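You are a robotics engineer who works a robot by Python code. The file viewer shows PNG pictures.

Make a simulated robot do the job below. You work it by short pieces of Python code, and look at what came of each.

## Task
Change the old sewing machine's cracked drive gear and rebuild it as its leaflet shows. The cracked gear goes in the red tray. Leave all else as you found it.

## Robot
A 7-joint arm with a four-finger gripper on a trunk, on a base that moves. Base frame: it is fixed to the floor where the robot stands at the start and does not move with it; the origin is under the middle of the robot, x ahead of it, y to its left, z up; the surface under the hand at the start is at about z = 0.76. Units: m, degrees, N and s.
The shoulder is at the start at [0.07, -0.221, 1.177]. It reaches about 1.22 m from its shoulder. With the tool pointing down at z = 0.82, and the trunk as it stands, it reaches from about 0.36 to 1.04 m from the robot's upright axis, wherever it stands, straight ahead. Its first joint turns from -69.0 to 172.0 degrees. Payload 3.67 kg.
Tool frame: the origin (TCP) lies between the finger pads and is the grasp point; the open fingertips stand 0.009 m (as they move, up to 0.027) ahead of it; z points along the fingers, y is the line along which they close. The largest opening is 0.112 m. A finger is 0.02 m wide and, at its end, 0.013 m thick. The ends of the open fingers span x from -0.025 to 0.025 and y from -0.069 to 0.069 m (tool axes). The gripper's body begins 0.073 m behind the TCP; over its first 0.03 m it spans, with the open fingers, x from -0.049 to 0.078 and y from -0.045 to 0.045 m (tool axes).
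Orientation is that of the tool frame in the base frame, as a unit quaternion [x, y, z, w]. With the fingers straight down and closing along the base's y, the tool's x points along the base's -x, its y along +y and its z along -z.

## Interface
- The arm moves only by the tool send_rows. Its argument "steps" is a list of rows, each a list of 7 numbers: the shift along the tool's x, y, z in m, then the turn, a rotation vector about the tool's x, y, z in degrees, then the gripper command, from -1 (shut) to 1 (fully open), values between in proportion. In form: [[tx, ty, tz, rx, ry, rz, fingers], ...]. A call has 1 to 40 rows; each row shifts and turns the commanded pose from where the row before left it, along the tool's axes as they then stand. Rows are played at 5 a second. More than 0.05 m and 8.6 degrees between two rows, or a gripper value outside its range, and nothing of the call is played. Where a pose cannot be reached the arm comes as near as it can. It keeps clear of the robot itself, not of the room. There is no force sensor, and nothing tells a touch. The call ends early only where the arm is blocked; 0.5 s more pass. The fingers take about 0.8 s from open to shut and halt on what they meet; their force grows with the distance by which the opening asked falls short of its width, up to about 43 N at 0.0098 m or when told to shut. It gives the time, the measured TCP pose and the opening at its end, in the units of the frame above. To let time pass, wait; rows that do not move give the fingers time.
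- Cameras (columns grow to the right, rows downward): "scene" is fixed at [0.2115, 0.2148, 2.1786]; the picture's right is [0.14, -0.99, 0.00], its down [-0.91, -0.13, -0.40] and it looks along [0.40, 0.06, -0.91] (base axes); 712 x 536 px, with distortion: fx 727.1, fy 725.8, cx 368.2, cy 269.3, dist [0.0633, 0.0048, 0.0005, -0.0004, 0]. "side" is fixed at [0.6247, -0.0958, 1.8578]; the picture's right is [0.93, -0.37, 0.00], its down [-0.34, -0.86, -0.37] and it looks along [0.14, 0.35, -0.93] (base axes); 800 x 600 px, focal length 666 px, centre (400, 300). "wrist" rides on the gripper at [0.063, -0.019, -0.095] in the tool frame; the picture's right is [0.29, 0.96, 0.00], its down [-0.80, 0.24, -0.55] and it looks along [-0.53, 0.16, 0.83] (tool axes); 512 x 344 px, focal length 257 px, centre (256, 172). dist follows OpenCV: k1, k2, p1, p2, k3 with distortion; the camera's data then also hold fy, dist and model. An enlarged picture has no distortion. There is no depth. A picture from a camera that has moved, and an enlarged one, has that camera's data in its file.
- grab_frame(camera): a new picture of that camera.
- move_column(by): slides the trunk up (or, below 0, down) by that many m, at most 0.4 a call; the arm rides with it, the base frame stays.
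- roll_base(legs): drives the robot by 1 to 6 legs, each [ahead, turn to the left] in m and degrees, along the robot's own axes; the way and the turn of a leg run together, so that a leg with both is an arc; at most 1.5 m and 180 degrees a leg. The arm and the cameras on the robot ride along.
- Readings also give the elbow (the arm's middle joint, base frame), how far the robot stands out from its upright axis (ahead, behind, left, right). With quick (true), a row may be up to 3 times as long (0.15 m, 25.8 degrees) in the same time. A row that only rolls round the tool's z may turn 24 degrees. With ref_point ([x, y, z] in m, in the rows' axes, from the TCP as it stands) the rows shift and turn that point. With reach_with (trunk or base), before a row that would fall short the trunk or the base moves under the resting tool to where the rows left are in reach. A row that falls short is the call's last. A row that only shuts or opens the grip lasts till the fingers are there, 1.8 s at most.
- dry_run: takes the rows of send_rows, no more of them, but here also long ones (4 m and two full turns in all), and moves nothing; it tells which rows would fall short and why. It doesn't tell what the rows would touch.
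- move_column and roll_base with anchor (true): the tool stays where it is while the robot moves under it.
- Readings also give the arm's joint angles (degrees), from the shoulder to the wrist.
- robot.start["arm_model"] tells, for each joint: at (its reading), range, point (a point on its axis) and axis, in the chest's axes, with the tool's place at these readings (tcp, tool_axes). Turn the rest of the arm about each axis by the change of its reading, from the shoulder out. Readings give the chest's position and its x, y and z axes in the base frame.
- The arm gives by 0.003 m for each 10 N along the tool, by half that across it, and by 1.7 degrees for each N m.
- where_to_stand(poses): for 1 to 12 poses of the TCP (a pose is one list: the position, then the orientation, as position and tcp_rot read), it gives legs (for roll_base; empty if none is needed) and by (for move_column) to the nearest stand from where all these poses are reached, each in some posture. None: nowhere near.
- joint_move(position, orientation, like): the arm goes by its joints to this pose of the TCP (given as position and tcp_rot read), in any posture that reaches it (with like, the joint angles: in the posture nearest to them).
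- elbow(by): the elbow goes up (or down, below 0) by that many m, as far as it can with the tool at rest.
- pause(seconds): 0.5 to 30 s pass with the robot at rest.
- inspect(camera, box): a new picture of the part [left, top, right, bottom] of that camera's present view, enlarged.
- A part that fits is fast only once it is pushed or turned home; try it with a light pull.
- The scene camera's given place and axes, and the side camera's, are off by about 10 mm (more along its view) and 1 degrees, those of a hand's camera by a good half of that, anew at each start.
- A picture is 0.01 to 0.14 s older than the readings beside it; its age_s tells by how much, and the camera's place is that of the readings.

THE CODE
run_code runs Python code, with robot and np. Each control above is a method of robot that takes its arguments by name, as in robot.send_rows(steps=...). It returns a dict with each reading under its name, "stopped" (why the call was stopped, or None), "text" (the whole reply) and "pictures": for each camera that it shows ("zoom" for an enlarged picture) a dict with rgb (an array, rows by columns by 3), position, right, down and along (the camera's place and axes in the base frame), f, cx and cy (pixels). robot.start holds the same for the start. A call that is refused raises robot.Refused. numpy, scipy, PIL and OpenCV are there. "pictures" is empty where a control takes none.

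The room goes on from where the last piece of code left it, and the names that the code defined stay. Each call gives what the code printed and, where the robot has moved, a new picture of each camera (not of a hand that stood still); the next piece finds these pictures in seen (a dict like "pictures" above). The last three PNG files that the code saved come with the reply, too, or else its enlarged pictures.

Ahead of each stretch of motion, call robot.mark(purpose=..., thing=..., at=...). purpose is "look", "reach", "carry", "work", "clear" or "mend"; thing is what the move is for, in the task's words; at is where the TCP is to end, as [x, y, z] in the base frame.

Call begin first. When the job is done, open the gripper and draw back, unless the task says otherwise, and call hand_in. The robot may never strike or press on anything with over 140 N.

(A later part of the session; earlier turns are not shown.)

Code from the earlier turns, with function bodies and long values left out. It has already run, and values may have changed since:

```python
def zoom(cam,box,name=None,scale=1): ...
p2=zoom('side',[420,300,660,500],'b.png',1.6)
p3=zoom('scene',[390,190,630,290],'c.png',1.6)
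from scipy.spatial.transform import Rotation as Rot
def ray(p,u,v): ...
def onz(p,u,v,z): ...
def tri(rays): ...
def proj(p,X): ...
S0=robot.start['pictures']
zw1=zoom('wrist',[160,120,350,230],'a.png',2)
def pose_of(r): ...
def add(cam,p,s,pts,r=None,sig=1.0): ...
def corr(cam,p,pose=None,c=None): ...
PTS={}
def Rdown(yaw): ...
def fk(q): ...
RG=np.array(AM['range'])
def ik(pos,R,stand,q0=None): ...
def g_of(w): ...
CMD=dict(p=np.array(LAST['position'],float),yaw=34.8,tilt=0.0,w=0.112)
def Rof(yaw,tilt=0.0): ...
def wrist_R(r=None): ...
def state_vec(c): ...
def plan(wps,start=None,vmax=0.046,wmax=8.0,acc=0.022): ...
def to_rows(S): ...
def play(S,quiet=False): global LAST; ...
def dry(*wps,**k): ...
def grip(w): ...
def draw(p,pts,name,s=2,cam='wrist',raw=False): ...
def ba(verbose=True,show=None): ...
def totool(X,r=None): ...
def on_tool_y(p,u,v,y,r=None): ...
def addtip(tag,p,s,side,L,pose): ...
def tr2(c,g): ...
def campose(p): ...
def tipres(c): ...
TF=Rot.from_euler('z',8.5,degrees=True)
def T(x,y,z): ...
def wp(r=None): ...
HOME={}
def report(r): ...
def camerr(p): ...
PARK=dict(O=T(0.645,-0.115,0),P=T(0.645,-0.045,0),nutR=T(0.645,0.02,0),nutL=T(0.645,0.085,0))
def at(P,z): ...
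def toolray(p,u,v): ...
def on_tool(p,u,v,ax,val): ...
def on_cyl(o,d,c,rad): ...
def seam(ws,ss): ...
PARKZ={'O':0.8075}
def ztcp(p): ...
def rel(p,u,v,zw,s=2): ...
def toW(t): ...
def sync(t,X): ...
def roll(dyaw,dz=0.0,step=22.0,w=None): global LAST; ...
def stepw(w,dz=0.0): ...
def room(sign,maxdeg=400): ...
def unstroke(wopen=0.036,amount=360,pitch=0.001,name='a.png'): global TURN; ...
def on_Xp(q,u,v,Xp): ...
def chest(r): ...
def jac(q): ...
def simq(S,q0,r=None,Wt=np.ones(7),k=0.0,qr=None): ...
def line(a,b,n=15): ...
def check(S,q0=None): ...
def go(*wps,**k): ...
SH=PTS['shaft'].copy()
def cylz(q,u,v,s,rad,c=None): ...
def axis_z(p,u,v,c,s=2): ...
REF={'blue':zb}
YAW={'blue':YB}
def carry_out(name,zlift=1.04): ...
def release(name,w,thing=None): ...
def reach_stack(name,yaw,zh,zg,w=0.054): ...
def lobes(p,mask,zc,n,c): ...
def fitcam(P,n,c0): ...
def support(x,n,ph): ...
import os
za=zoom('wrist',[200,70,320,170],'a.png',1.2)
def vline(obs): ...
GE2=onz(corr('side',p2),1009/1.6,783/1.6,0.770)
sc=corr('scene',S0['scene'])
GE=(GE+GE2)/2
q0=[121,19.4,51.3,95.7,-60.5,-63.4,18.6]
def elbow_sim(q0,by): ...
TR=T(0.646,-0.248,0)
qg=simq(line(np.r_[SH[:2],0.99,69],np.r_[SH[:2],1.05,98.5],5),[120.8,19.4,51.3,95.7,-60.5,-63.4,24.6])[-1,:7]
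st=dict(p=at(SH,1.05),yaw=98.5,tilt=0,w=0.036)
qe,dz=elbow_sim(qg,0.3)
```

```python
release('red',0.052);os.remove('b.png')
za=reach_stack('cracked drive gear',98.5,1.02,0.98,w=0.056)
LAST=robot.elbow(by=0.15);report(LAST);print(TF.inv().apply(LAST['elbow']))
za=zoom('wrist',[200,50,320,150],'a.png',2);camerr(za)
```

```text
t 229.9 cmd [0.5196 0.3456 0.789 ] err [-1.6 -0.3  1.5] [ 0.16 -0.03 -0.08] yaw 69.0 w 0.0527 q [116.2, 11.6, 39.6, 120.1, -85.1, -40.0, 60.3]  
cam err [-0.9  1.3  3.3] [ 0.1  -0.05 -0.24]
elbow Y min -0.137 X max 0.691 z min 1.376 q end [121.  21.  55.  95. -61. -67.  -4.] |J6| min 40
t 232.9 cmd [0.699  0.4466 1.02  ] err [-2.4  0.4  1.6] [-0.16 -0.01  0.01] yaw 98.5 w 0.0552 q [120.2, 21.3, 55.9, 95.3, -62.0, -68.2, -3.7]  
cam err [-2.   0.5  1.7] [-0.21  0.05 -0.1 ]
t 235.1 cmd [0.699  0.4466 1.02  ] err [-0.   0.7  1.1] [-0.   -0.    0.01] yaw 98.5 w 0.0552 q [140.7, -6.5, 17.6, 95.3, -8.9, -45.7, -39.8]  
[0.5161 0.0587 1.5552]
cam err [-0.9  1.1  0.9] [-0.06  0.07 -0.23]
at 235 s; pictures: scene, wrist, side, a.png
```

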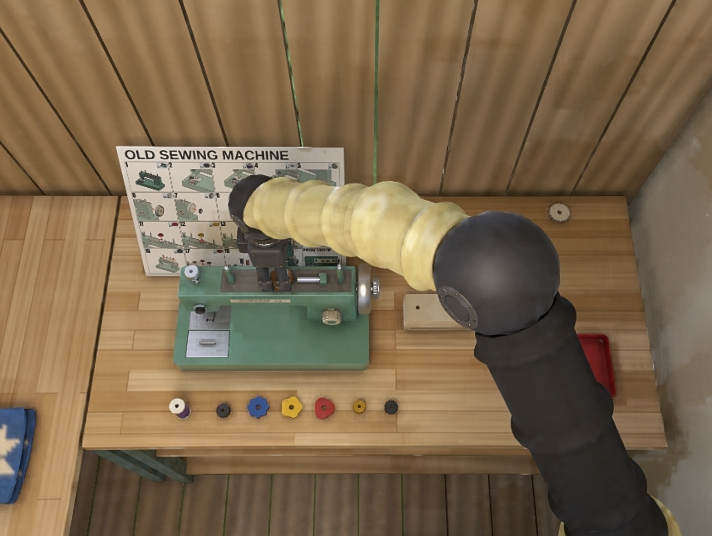

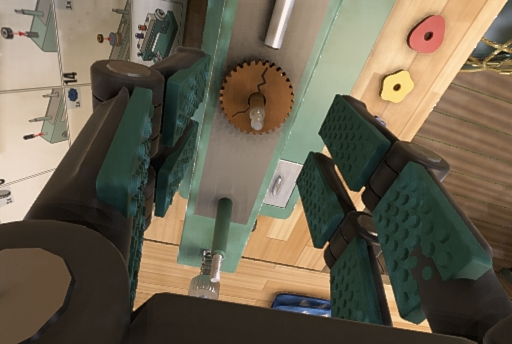

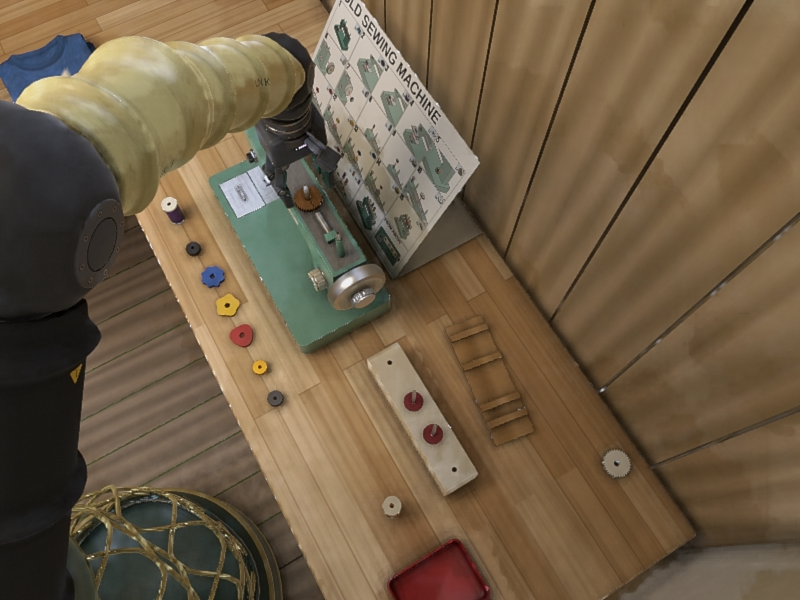

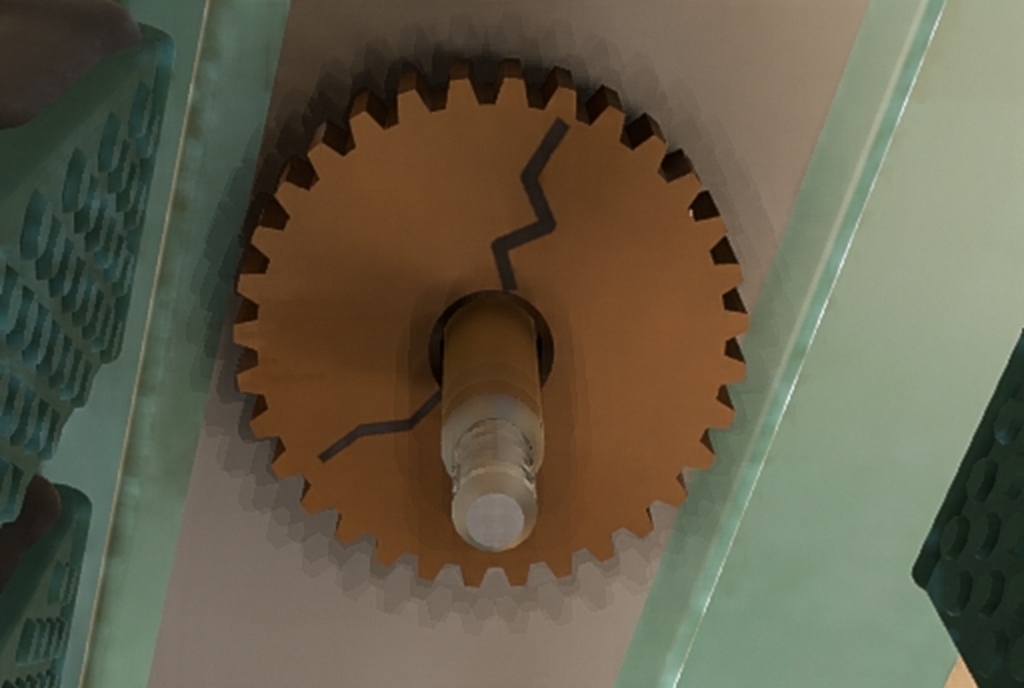

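```python
t1=rel(za,494,521,0.996);t2=rel(za,491,350,0.9615);print(t1,t2,ztcp(za),'dia',np.linalg.norm(rel(za,233,332,0.9615)-rel(za,748,325,0.9615)))
sync((t1+t2)/2,SH);CMD['p'][2]+=0.001
HOME['gear']=at(SH,0.9802)
go(dict(p=HOME['gear'],w=0.053,v=0.018))
grip(0.035)
zb=zoom('wrist',[200,70,320,170],'a.png',1.5);camerr(zb);REF['gear']=zb
assert 0.038<LAST['gripper_width']<0.046
robot.mark(purpose='carry',thing='cracked drive gear',at=list(at(TR,0.793)))
go(dict(z=0.99,v=0.006))
assert LAST['position'][2]-CMD['p'][2]>-0.006
go(dict(z=1.03,v=0.018),dict(z=1.075,r=0.025),dict(p=T(0.67,0.15,1.05),r=0.1),dict(p=at(TR,0.90),r=0.06),dict(p=at(TR,0.825)))
print(TF.inv().apply(LAST['elbow']))
za=zoom('wrist',[200,70,320,170],'b.png',1.2);camerr(za)
```

```text
[ 0.0012 -0.0013  0.0245] [ 0.0018 -0.0013  0.059 ] 1.0204910250619073 dia 0.04285339587120548
sync shift mm [-1.5  1.3  0. ]
elbow Y min 0.061 X max 0.530 z min 1.533 q end [138.  -7.  17.  96.  -9. -42. -40.] |J6| min 42
t 236.2 cmd [0.699  0.4466 0.9802] err [-0.2 -1.2  0.2] [-0.16 -0.01  0.01] yaw 98.5 w 0.0531 q [137.6, -7.0, 16.8, 95.8, -9.5, -42.3, -39.5]  
t 236.8 cmd [0.699  0.4466 0.9802] err [ 0.2 -1.  -0.1] [-0.09  0.07  0.01] yaw 98.5 w 0.0408 q [137.6, -7.0, 16.8, 95.7, -9.5, -42.3, -39.5]  
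cam err [-0.1 -1.1 -1.5] [-0.22  0.07 -0.11]
elbow Y min 0.069 X max 0.530 z min 1.532 q end [138.  -7.  17.  96.  -9. -43. -40.] |J6| min 42
t 237.7 cmd [0.699  0.4466 0.99  ] err [ 0.3 -1.5 -0.6] [-0.09  0.07  0.01] yaw 98.5 w 0.0408 q [138.3, -6.8, 17.0, 95.7, -9.4, -43.1, -39.5]  
elbow Y min -0.261 X max 0.605 z min 1.526 q end [143.  26. -30. 136. -39.  -1. -63.] |J6| min 1
t 242.2 cmd [ 0.6756 -0.1498  0.825 ] err [ 0.4 -3.3 -0.4] [-0.07 -0.09  0.01] yaw 98.5 w 0.0408 q [143.2, 25.8, -29.9, 135.7, -39.1, -0.5, -63.3]  
[ 0.6047 -0.2427  1.522 ]
cam err [-0.5 -2.4 -1.6] [-0.14 -0.13 -0.21]
at 242 s; pictures: scene, wrist, side, a.png, b.png
```

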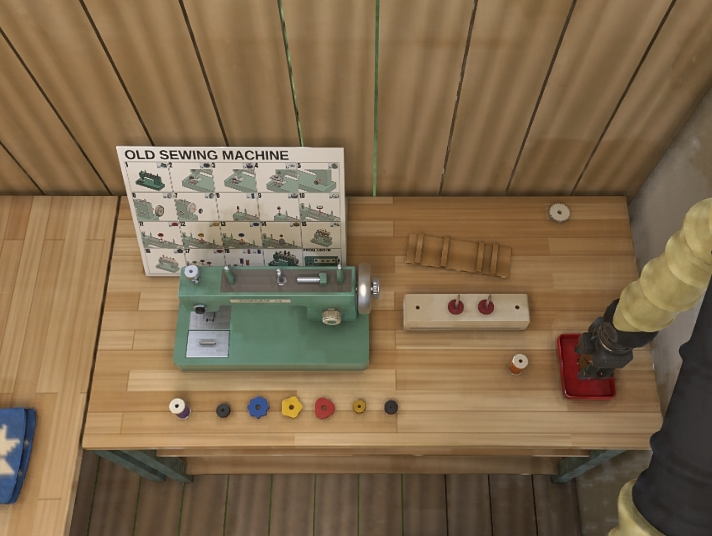

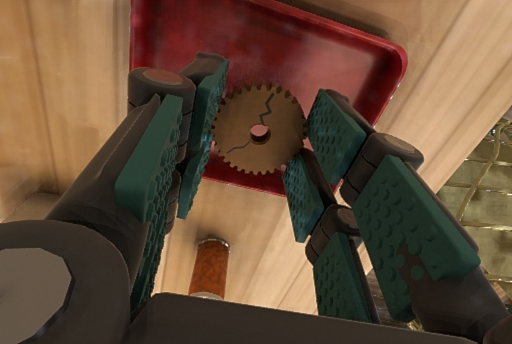

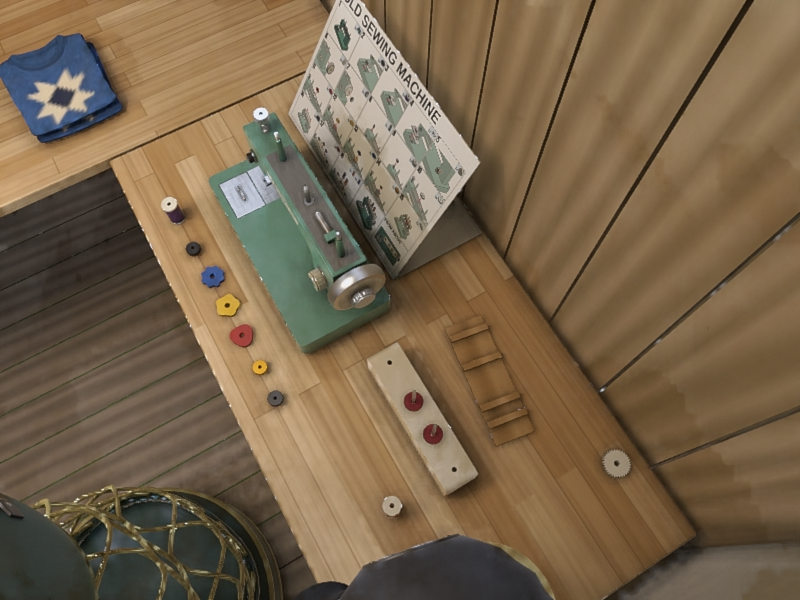

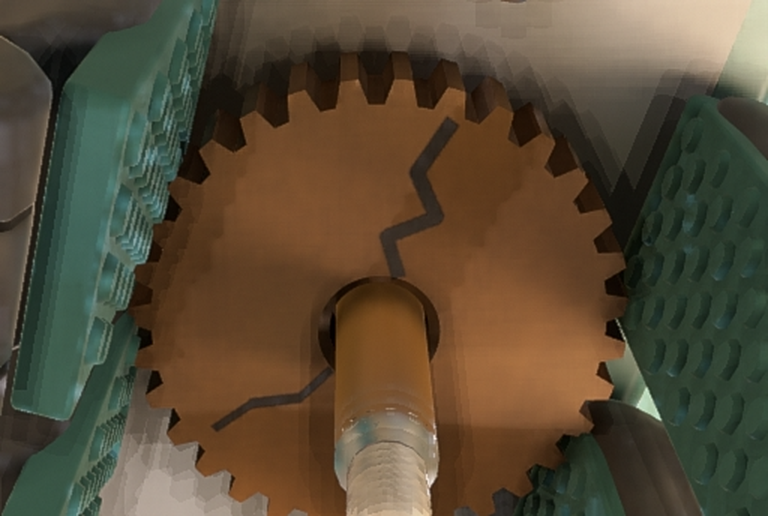

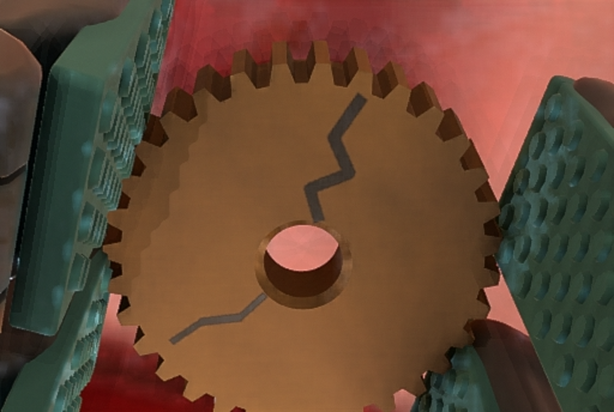

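```python
go(dict(z=0.7925,v=0.015))
robot.mark(purpose='clear',thing='cracked drive gear',at=list(at(TR,0.85)))
grip(0.054)
def rel(p,u,v,zw,s=2):
    o,d=toolray(p,u/s,v/s);R=Rof(CMD['yaw'],CMD['tilt']);ow=R.apply(o);dw=R.apply(d)
    return o+d*(zw-ztcp(p)-ow[2])/dw[2]
TILT=-8.0
def tcp_for(tip,yaw,tilt): return np.array(tip)-Rof(yaw,tilt).apply([0,0,0.0262])
G0=tcp_for(at(GE,0.7648),8.5,TILT);print(TF.inv().apply(G0))
robot.mark(purpose='reach',thing='new drive gear',at=list(G0))
W=[dict(z=0.875,r=0.03),dict(p=G0+T(-0.06,0,0.09),yaw=8.5,tilt=TILT,w=0.056,r=0.05),dict(p=G0+T(-0.014,0,0.035))]
dry(*W)
go(*W)
za=zoom('wrist',[180,60,340,200],'a.png',2);camerr(za)
zb=zoom('side',[540,380,700,520],'b.png',1.2)
```

```text
elbow Y min -0.242 X max 0.636 z min 1.495 q end [137.  26. -28. 134. -39.   3. -63.] |J6| min 1
t 243.2 cmd [ 0.6756 -0.1498  0.7925] err [ 0.  -1.1 -1.7] [-0.   -0.    0.01] yaw 98.5 w 0.0408 q [137.7, 25.9, -28.6, 134.4, -38.7, 3.4, -62.8]  
t 243.9 cmd [ 0.6756 -0.1498  0.7925] err [ 0.3 -0.6 -1.4] [-0.   -0.   -0.06] yaw 98.5 w 0.0537 q [137.8, 25.9, -28.6, 134.3, -38.7, 3.3, -62.8]  
[ 0.9891 -0.2371  0.7907]
16 rows
every row is in reach
elbow Y min -0.288 X max 0.675 z min 1.442 q end [129.  25. -21.  95.   6. -22. -11.] |J6| min 3
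t 248.3 cmd [ 0.9995 -0.0903  0.8257] err [-1.1 -0.1  0.1] [ 0.12 -0.27 -0.1 ] yaw 8.5 w 0.0564 q [129.2, 25.2, -20.9, 95.0, 6.4, -21.7, -11.6]  
cam err [-0.4 -0.2  0.4] [ 0.17 -0.22 -0.32]
at 248 s; pictures: scene, wrist, side, a.png, b.png
```

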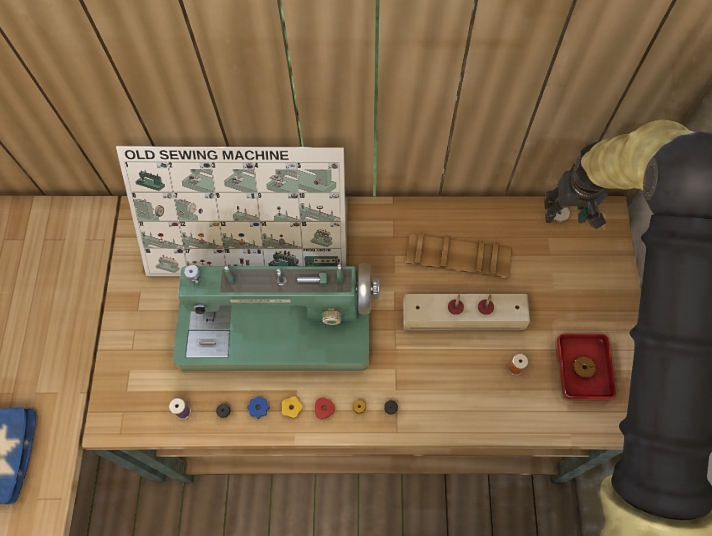

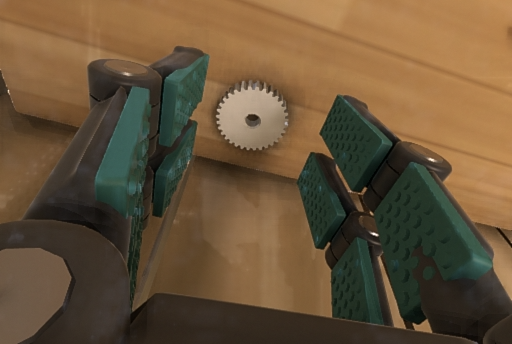

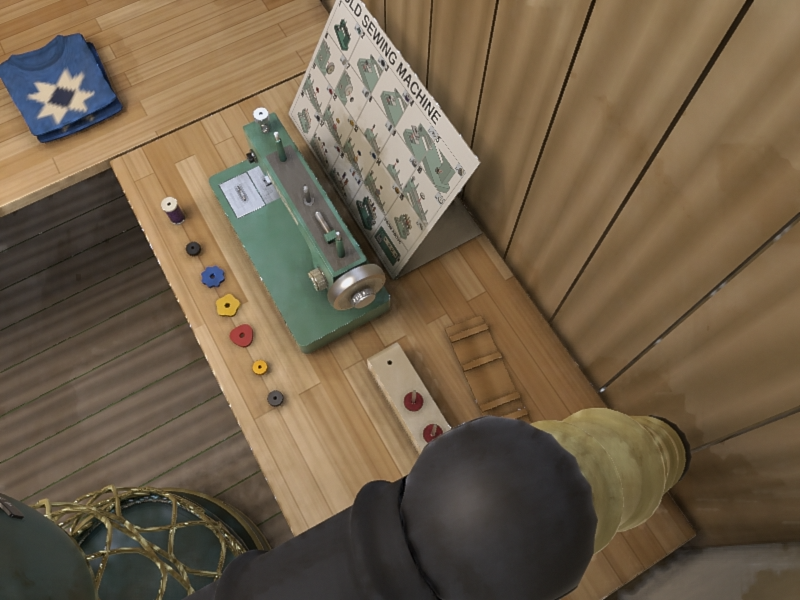

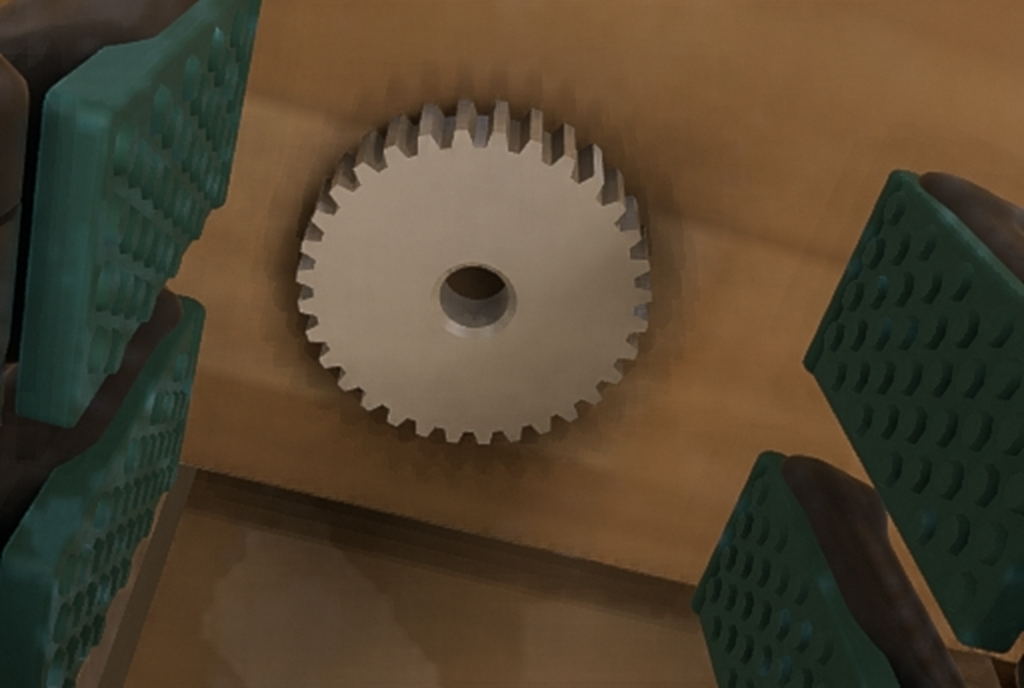

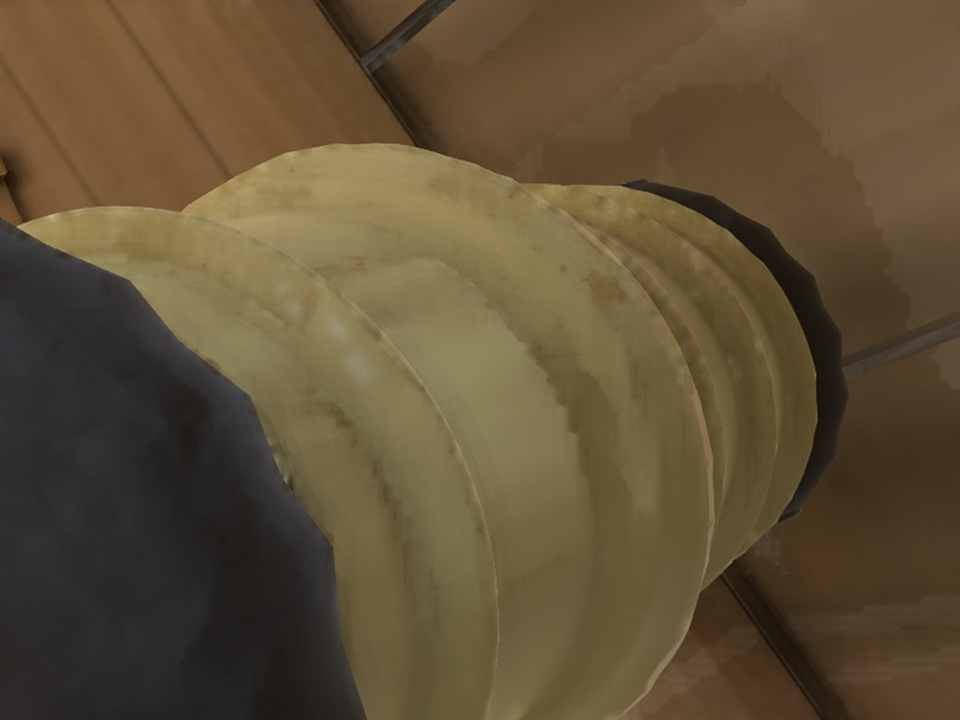

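```python
t=rel(za,474,299,0.770);Gw=CMD['p']+toW(t);print(t,TF.inv().apply(Gw),'dia',np.linalg.norm(rel(za,298,290,0.77)-rel(za,651,296,0.77)))
for uv in ((195,470),(697,585)):print(TF.inv().apply(CMD['p']+toW(rel(za,*uv,0.76))))
G0=tcp_for(at(Gw,0.7648),8.5,TILT)+T(0.0004,0,0)
R=Rof(8.5,TILT)
print('box',TF.inv().apply(G0+R.apply([-0.049,0,-0.073])),'wrist',TF.inv().apply(G0+R.apply([0,0,-0.22])))
assert TF.inv().apply(G0+R.apply([-0.049,0,-0.073]))[0]<1.036
go(dict(p=G0+[0,0,0.016],r=0.008,v=0.02),dict(p=G0,w=0.052,v=0.012))
grip(0.034)
zb=zoom('wrist',[200,70,320,170],'a.png',2);camerr(zb);REF['new']=zb
```

```text
[-0.0102 -0.0008  0.0577] [ 0.9933 -0.2379  0.77  ] dia 0.04278087056421589
[ 1.0383 -0.2682  0.76  ]
[ 1.0372 -0.19    0.76  ]
box [ 1.0284 -0.2379  0.8699] wrist [ 0.9594 -0.2379  1.0086]
elbow Y min -0.199 X max 0.693 z min 1.409 q end [124.  26. -19.  91.   7. -22. -12.] |J6| min 22
t 249.5 cmd [ 1.0143 -0.0889  0.7907] err [-0.8 -1.9  1.9] [ 0.12 -0.27 -0.1 ] yaw 8.5 w 0.0527 q [125.0, 26.6, -19.1, 91.4, 6.5, -21.3, -11.8]  
t 250.1 cmd [ 1.0143 -0.0889  0.7907] err [-1.1 -2.2  0.8] [ 0.14 -0.27 -0.33] yaw 8.5 w 0.0412 q [124.9, 26.6, -19.0, 91.4, 6.5, -21.3, -11.7]  
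cam err [-0.7 -2.   1.2] [ 0.28 -0.2  -0.06]
at 250 s; pictures: scene, wrist, side, a.png
```

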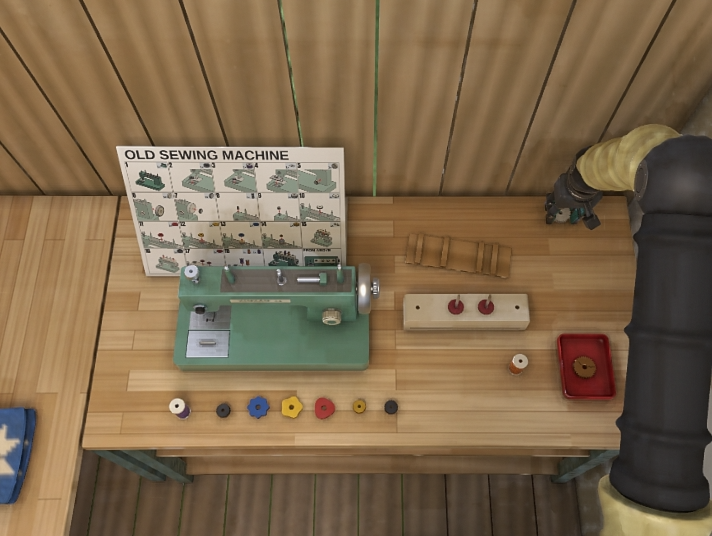

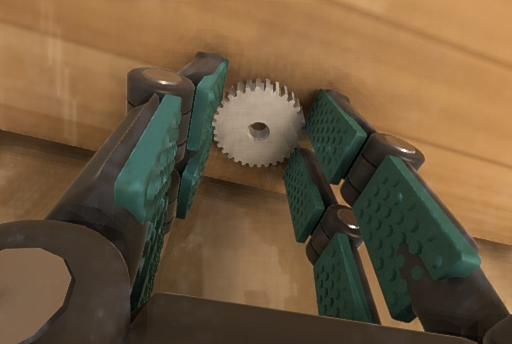

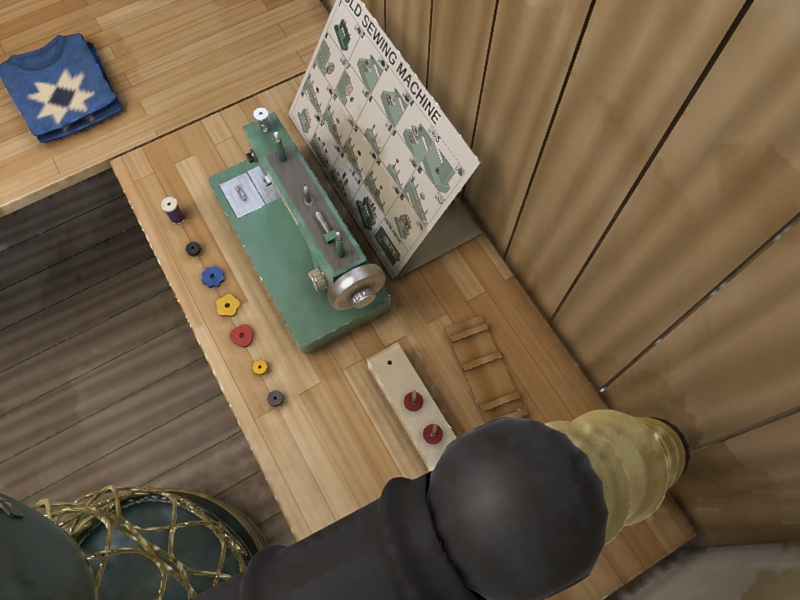

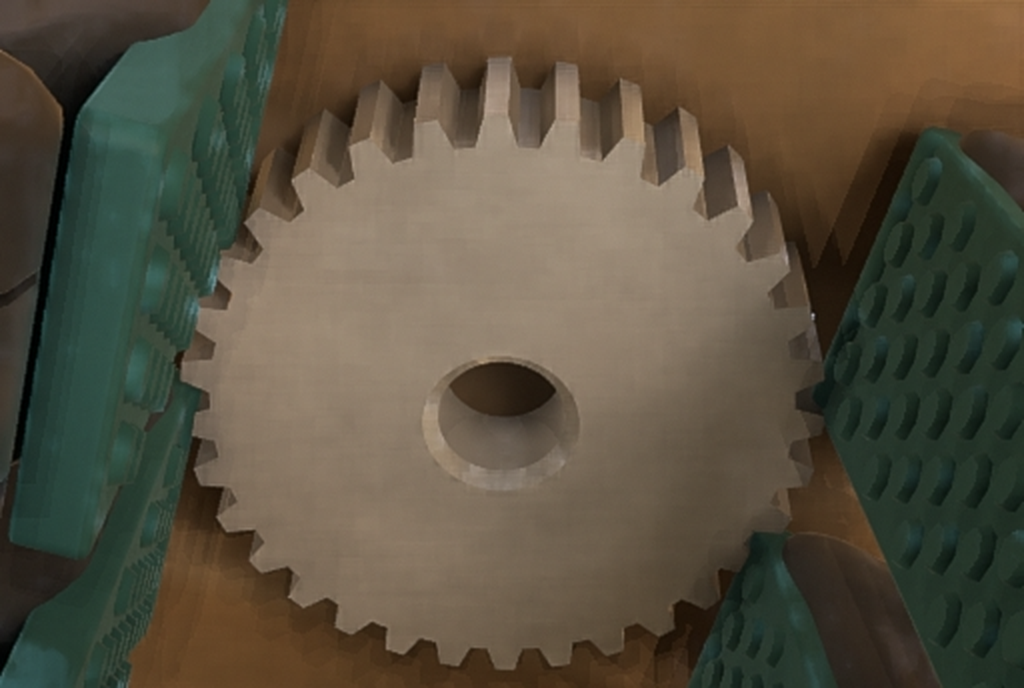

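```python
INH=rel(REF['new'],501,423,0.770);print('bore top in tool',INH, ztcp(REF['new']))
DZ=ztcp(REF['new'])-0.760
YN=90.0
def tcp_on_axis(X,zbot,yaw,tilt,inh,dz): 
    return at(np.array(X)-Rof(yaw,tilt).apply(inh),zbot+dz)
H=tcp_on_axis(SH,1.04,YN,TILT,INH,DZ)
robot.mark(purpose='carry',thing='new drive gear',at=list(tcp_on_axis(SH,0.9515,YN,TILT,INH,DZ)))
W=[dict(dp=T(-0.004,0,0.03),r=0.015,v=0.02),dict(p=T(0.90,-0.17,0.96),yaw=22,r=0.08),dict(p=T(0.775,0.10,1.115),yaw=62,r=0.12),dict(p=at(H,1.115),yaw=YN,r=0.03),dict(p=H)]
dry(*W);go(*W)
za=zoom('wrist',[180,20,340,200],'a.png',2.5);camerr(za)
```

```text
bore top in tool [-0.0002 -0.0005  0.0215] 0.791245598630158
20 rows
every row is in reach
elbow Y min -0.199 X max 0.693 z min 1.409 q end [145.  -2.  19.  99.  -6. -42. -35.] |J6| min 22
t 255.3 cmd [0.6985 0.4434 1.0712] err [-0.6  0.2  0.9] [-0.21 -0.    0.  ] yaw 90.0 w 0.0412 q [145.7, -2.7, 18.3, 98.8, -4.8, -41.5, -35.6]  
cam err [-2.2 -0.   1.8] [-0.13 -0.06  0.  ]
at 255 s; pictures: scene, wrist, side, a.png
```

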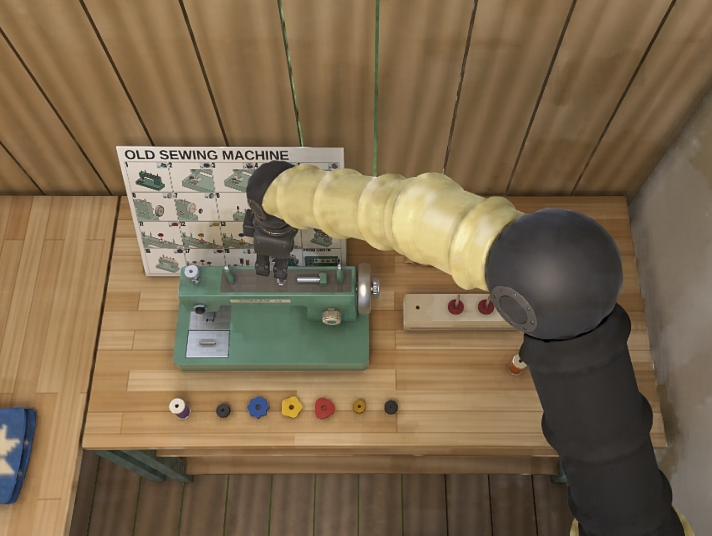

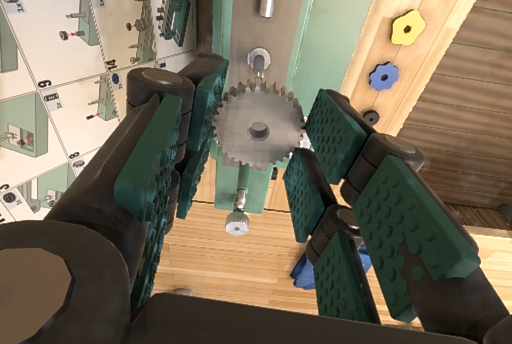

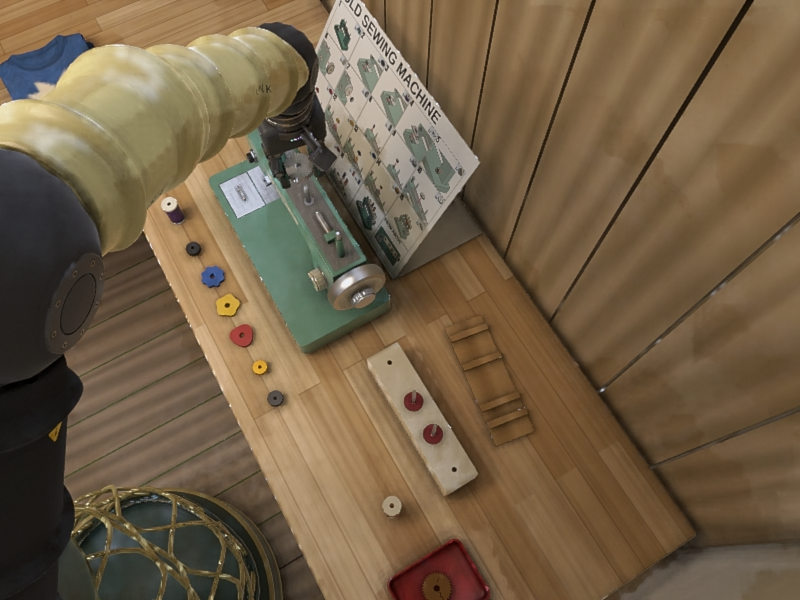

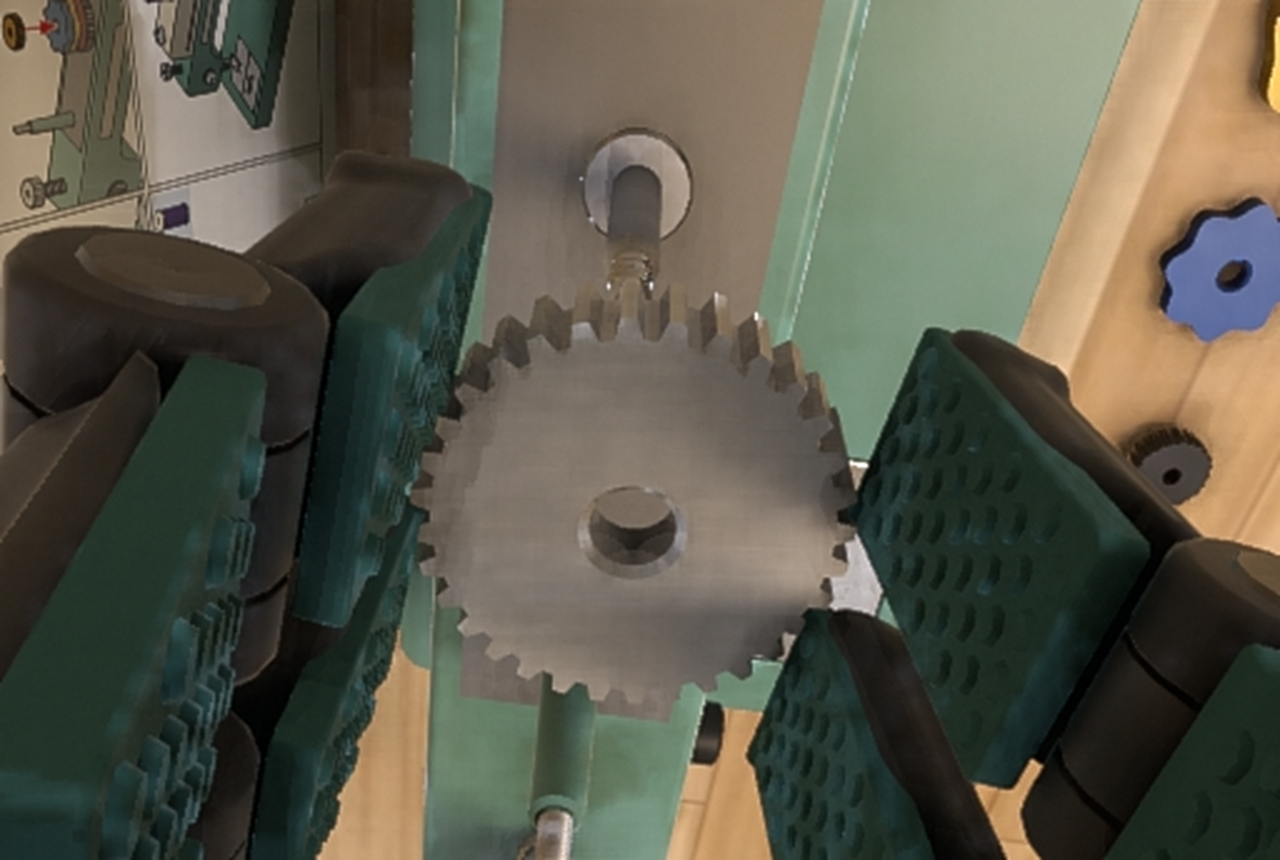

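```python
zb=zoom('wrist',[200,70,320,170],'a.png',1.5)
tb=rel(za,637,185,0.9515,2.5);print('boss',CMD['p']+toW(tb)-SH, 'dia',np.linalg.norm(rel(za,582,185,0.9515,2.5)-rel(za,693,185,0.9515,2.5)))
for uv in ((461,696),(668,722)):print('deck corner',CMD['p']+toW(rel(za,*uv,0.9495,2.5)),PTS['dFL'],PTS['dNL'])
print(on_tool(za,632/2.5,532/2.5,2,INH[2]),INH)
```

```text
boss [ 0.002  -0.0005 -0.0455] dia 0.017360959306981064
deck corner [0.707  0.5586 0.9488] [0.7059 0.558  0.9493] [0.661  0.5516 0.9494]
deck corner [0.6623 0.5521 0.9488] [0.7059 0.558  0.9493] [0.661  0.5516 0.9494]
[-0.0001 -0.0005  0.0215] [-0.0002 -0.0005  0.0215]
at 255 s; pictures: a.png
```

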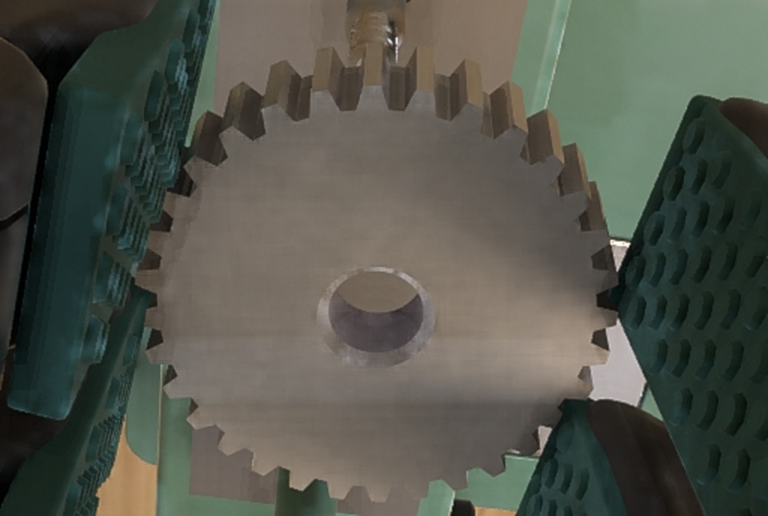

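```python
CMD['p'][:2]+=[-0.0018,0.0002];CMD['p'][2]+=0.0008
go(dict(p=tcp_on_axis(SH,1.003,YN,TILT,INH,DZ),v=0.02),dict(p=tcp_on_axis(SH,0.9885,YN,TILT,INH,DZ),v=0.006))
zb=zoom('wrist',[200,70,320,170],'a.png',1.5);camerr(zb)
```

```text
elbow Y min 0.016 X max 0.521 z min 1.563 q end [142.  -3.  18. 100.  -5. -37. -36.] |J6| min 37
t 256.8 cmd [0.6985 0.4434 1.0197] err [ 2.  -0.5 -0.5] [-0.21 -0.    0.  ] yaw 90.0 w 0.0412 q [141.8, -3.3, 17.5, 99.7, -5.5, -36.8, -35.7]  
cam err [ 2.1 -0.7 -1.5] [ 0.01 -0.01 -0.03]
at 257 s; pictures: scene, wrist, side, a.png
```

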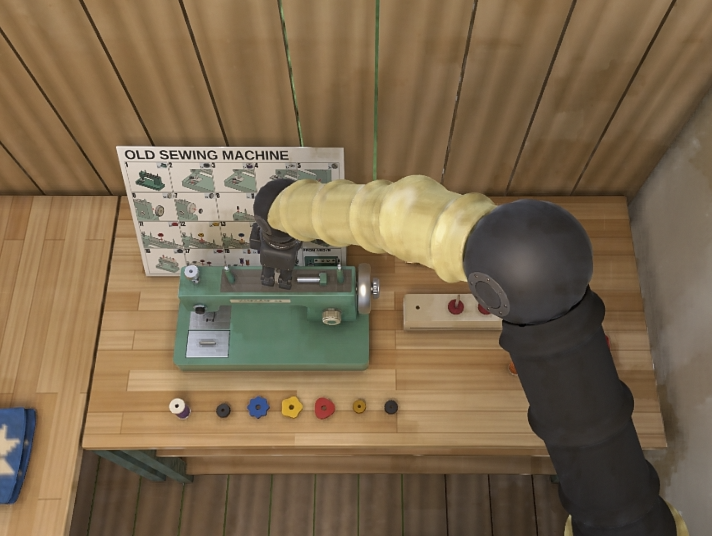

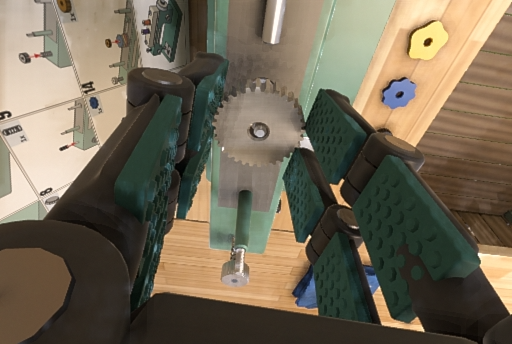

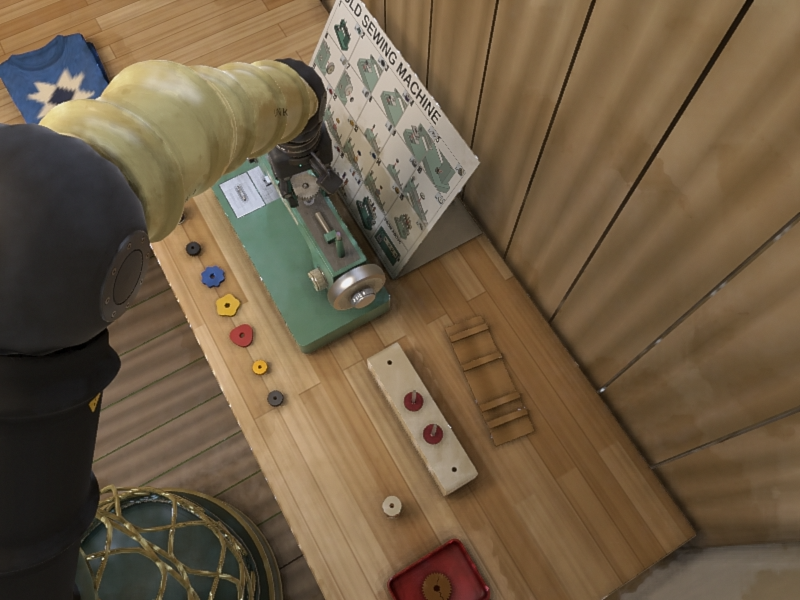

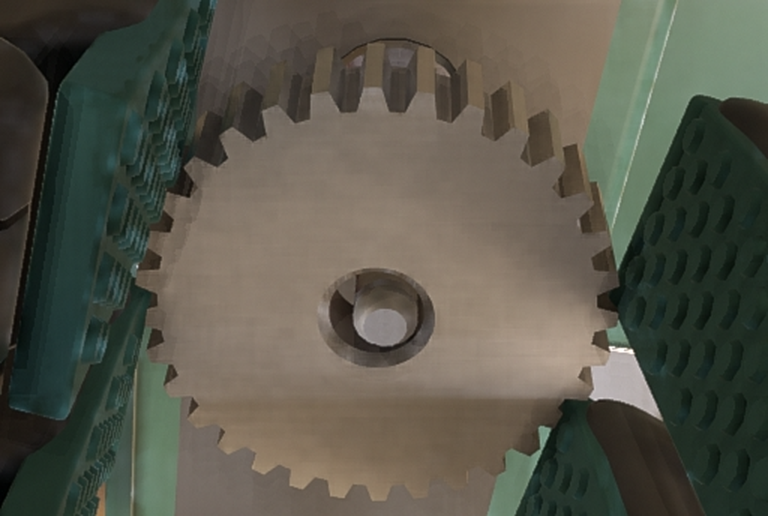

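```python
tt=rel(zb,384,328,0.996,1.5);d=toW(tt-INH);print(d)
CMD['p'][:2]-=np.clip(d[:2],-0.001,0.001)
go(dict(p=tcp_on_axis(SH,0.987,YN,TILT,INH,DZ),v=0.003),dict(p=tcp_on_axis(SH,0.978,YN,TILT,INH,DZ),v=0.005),dict(p=tcp_on_axis(SH,0.951,YN,TILT,INH,DZ),v=0.012))
zb=zoom('wrist',[200,70,320,170],'a.png',1.5);camerr(zb)
zd=zoom('side',[270,150,350,230],'b.png',1.2)
```

```text
[-0.0013  0.0019 -0.0016]
elbow Y min 0.032 X max 0.536 z min 1.545 q end [139.  -4.  17. 100.  -6. -34. -36.] |J6| min 34
t 258.2 cmd [0.6985 0.4434 0.9822] err [ 1.4 -1.2  2.7] [-0.05  0.16  0.01] yaw 90.0 w 0.0412 q [139.0, -3.6, 17.1, 100.0, -5.8, -33.7, -35.7]  
cam err [ 1.8 -0.8  1.1] [0.09 0.05 0.02]
at 258 s; pictures: scene, wrist, side, a.png, b.png
```

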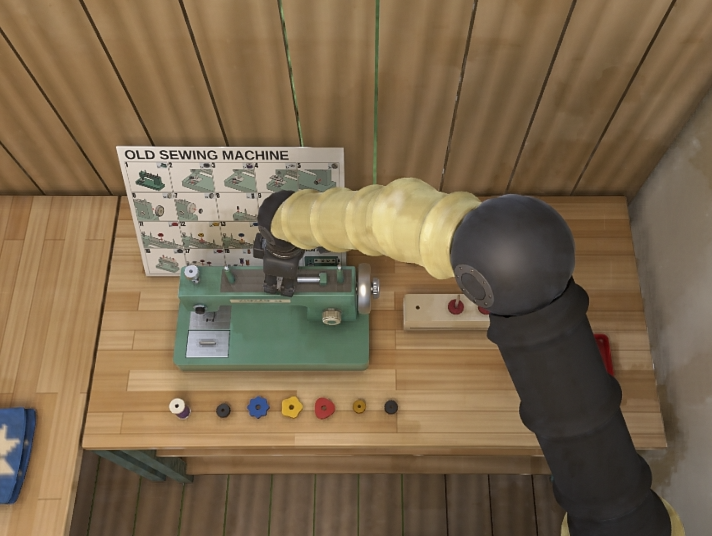

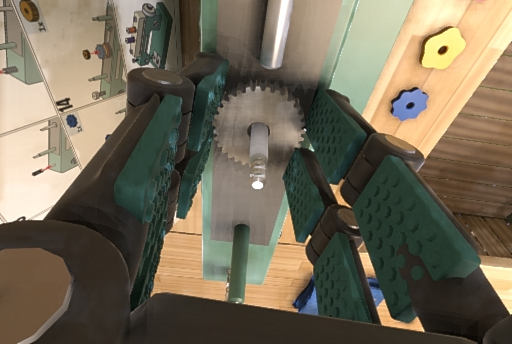

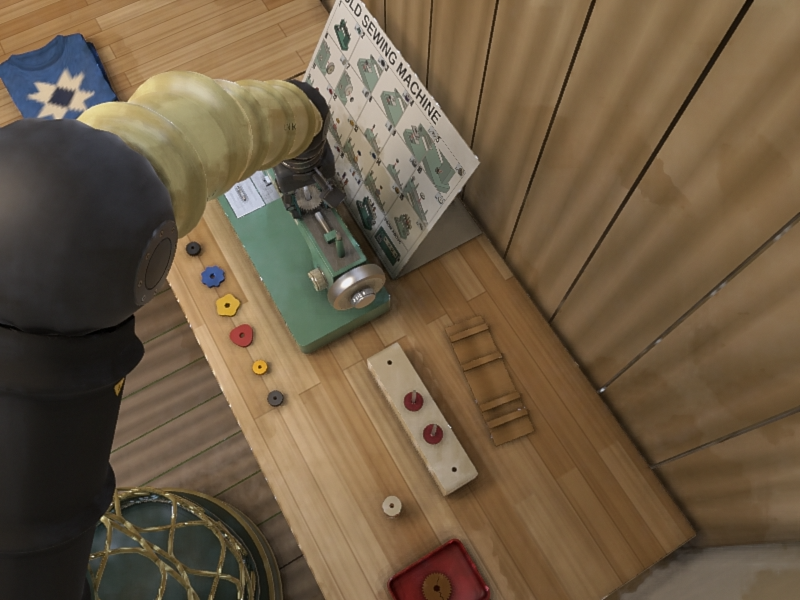

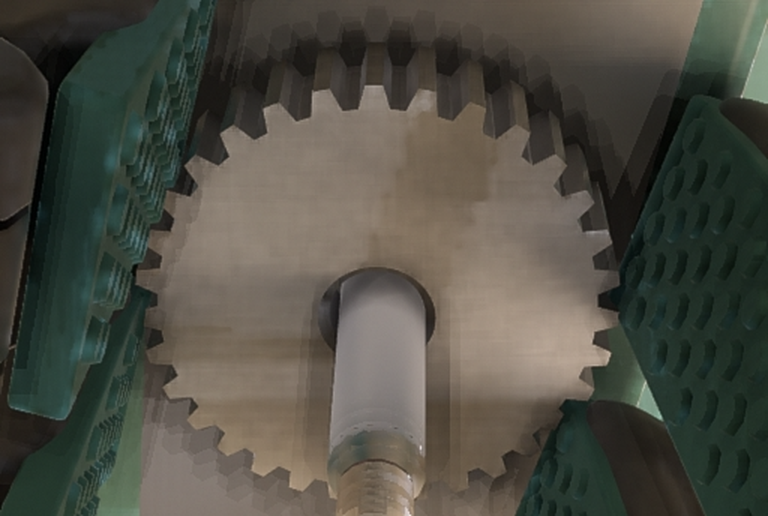

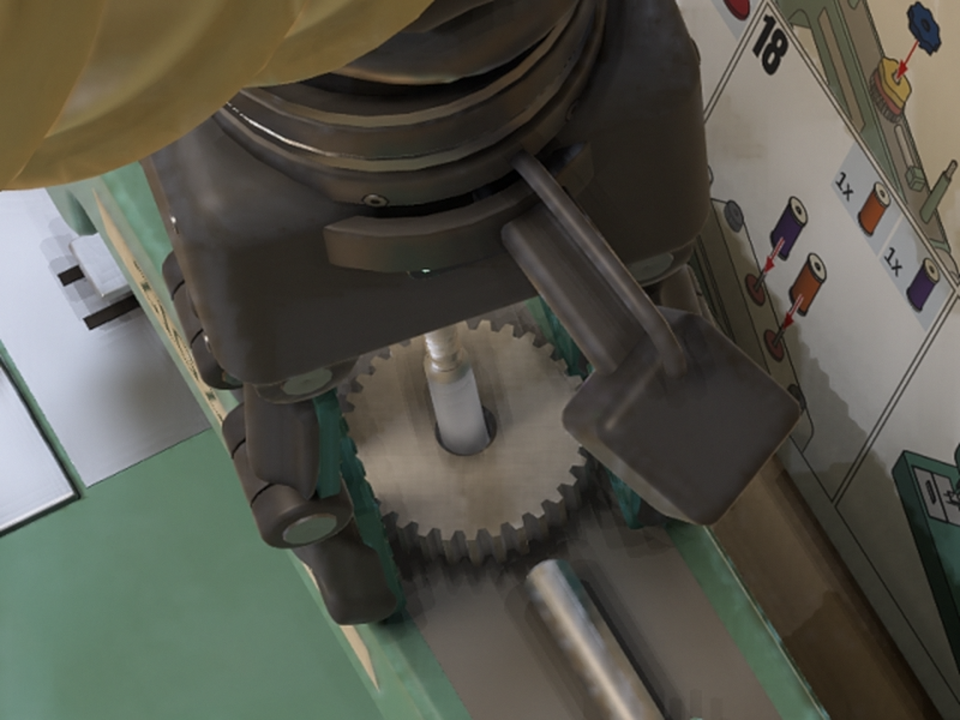

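```python
robot.mark(purpose='work',thing='new drive gear',at=list(CMD['p']-[0,0,0.002]))
go(dict(dp=[0,0,-0.003],v=0.002))
zb=zoom('wrist',[200,70,320,170]);camerr(zb)
robot.mark(purpose='clear',thing='new drive gear',at=list(CMD['p']+[0,0,0.06]))
stepw(0.054,0.003)
def reach_park(name,yaw,w,zh,thing,zup=1.07):
    P=REF[name+'_parked'][1] if name+'_parked' in REF else PARK[name]
    robot.mark(purpose='reach',thing=thing,at=list(at(P,PARKZ[name])))
    go(dict(z=zup,r=0.025),dict(p=at(P,zup-0.02),yaw=yaw,tilt=0,w=w,r=0.09),dict(p=at(P,zh)))
    z=zoom('wrist',[200,60,320,160],'a.png',1.5);camerr(z);return z
za=reach_park('red',YAW['red'],0.054,0.812,'red cam')
zs3=zoom('scene',[255,252,310,298],'b.png',1.4)
```

```text
elbow Y min 0.045 X max 0.538 z min 1.544 q end [139.  -4.  17. 100.  -6. -33. -36.] |J6| min 33
t 258.7 cmd [0.6985 0.4434 0.9792] err [ 1.3 -1.2  5.6] [0.03 0.08 0.01] yaw 90.0 w 0.0412 q [139.1, -3.6, 17.1, 100.1, -5.9, -33.6, -35.7]  
cam err [ 1.7 -0.8  4.1] [ 0.18 -0.03  0.01]
t 259.6 cmd [0.6985 0.4434 0.9822] err [ 3.1 -1.2 -0.2] [0.03 0.08 0.01] yaw 90.0 w 0.0541 q [139.0, -3.6, 17.1, 100.2, -5.9, -33.4, -35.7]  
elbow Y min 0.025 X max 0.536 z min 1.509 q end [137. -19.  17. 121.   6. -13. -15.] |J6| min 13
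t 262.7 cmd [0.5196 0.3456 0.812 ] err [ 2.7 -1.5 -0.7] [ 0.13 -0.19  0.07] yaw 69.0 w 0.0541 q [134.2, -17.1, 18.0, 120.7, -8.6, -11.1, -1.2]  
cam err [ 2.2 -0.9 -1.3] [-0.03 -0.1   0.09]
at 263 s; pictures: scene, wrist, side, a.png, b.png
```

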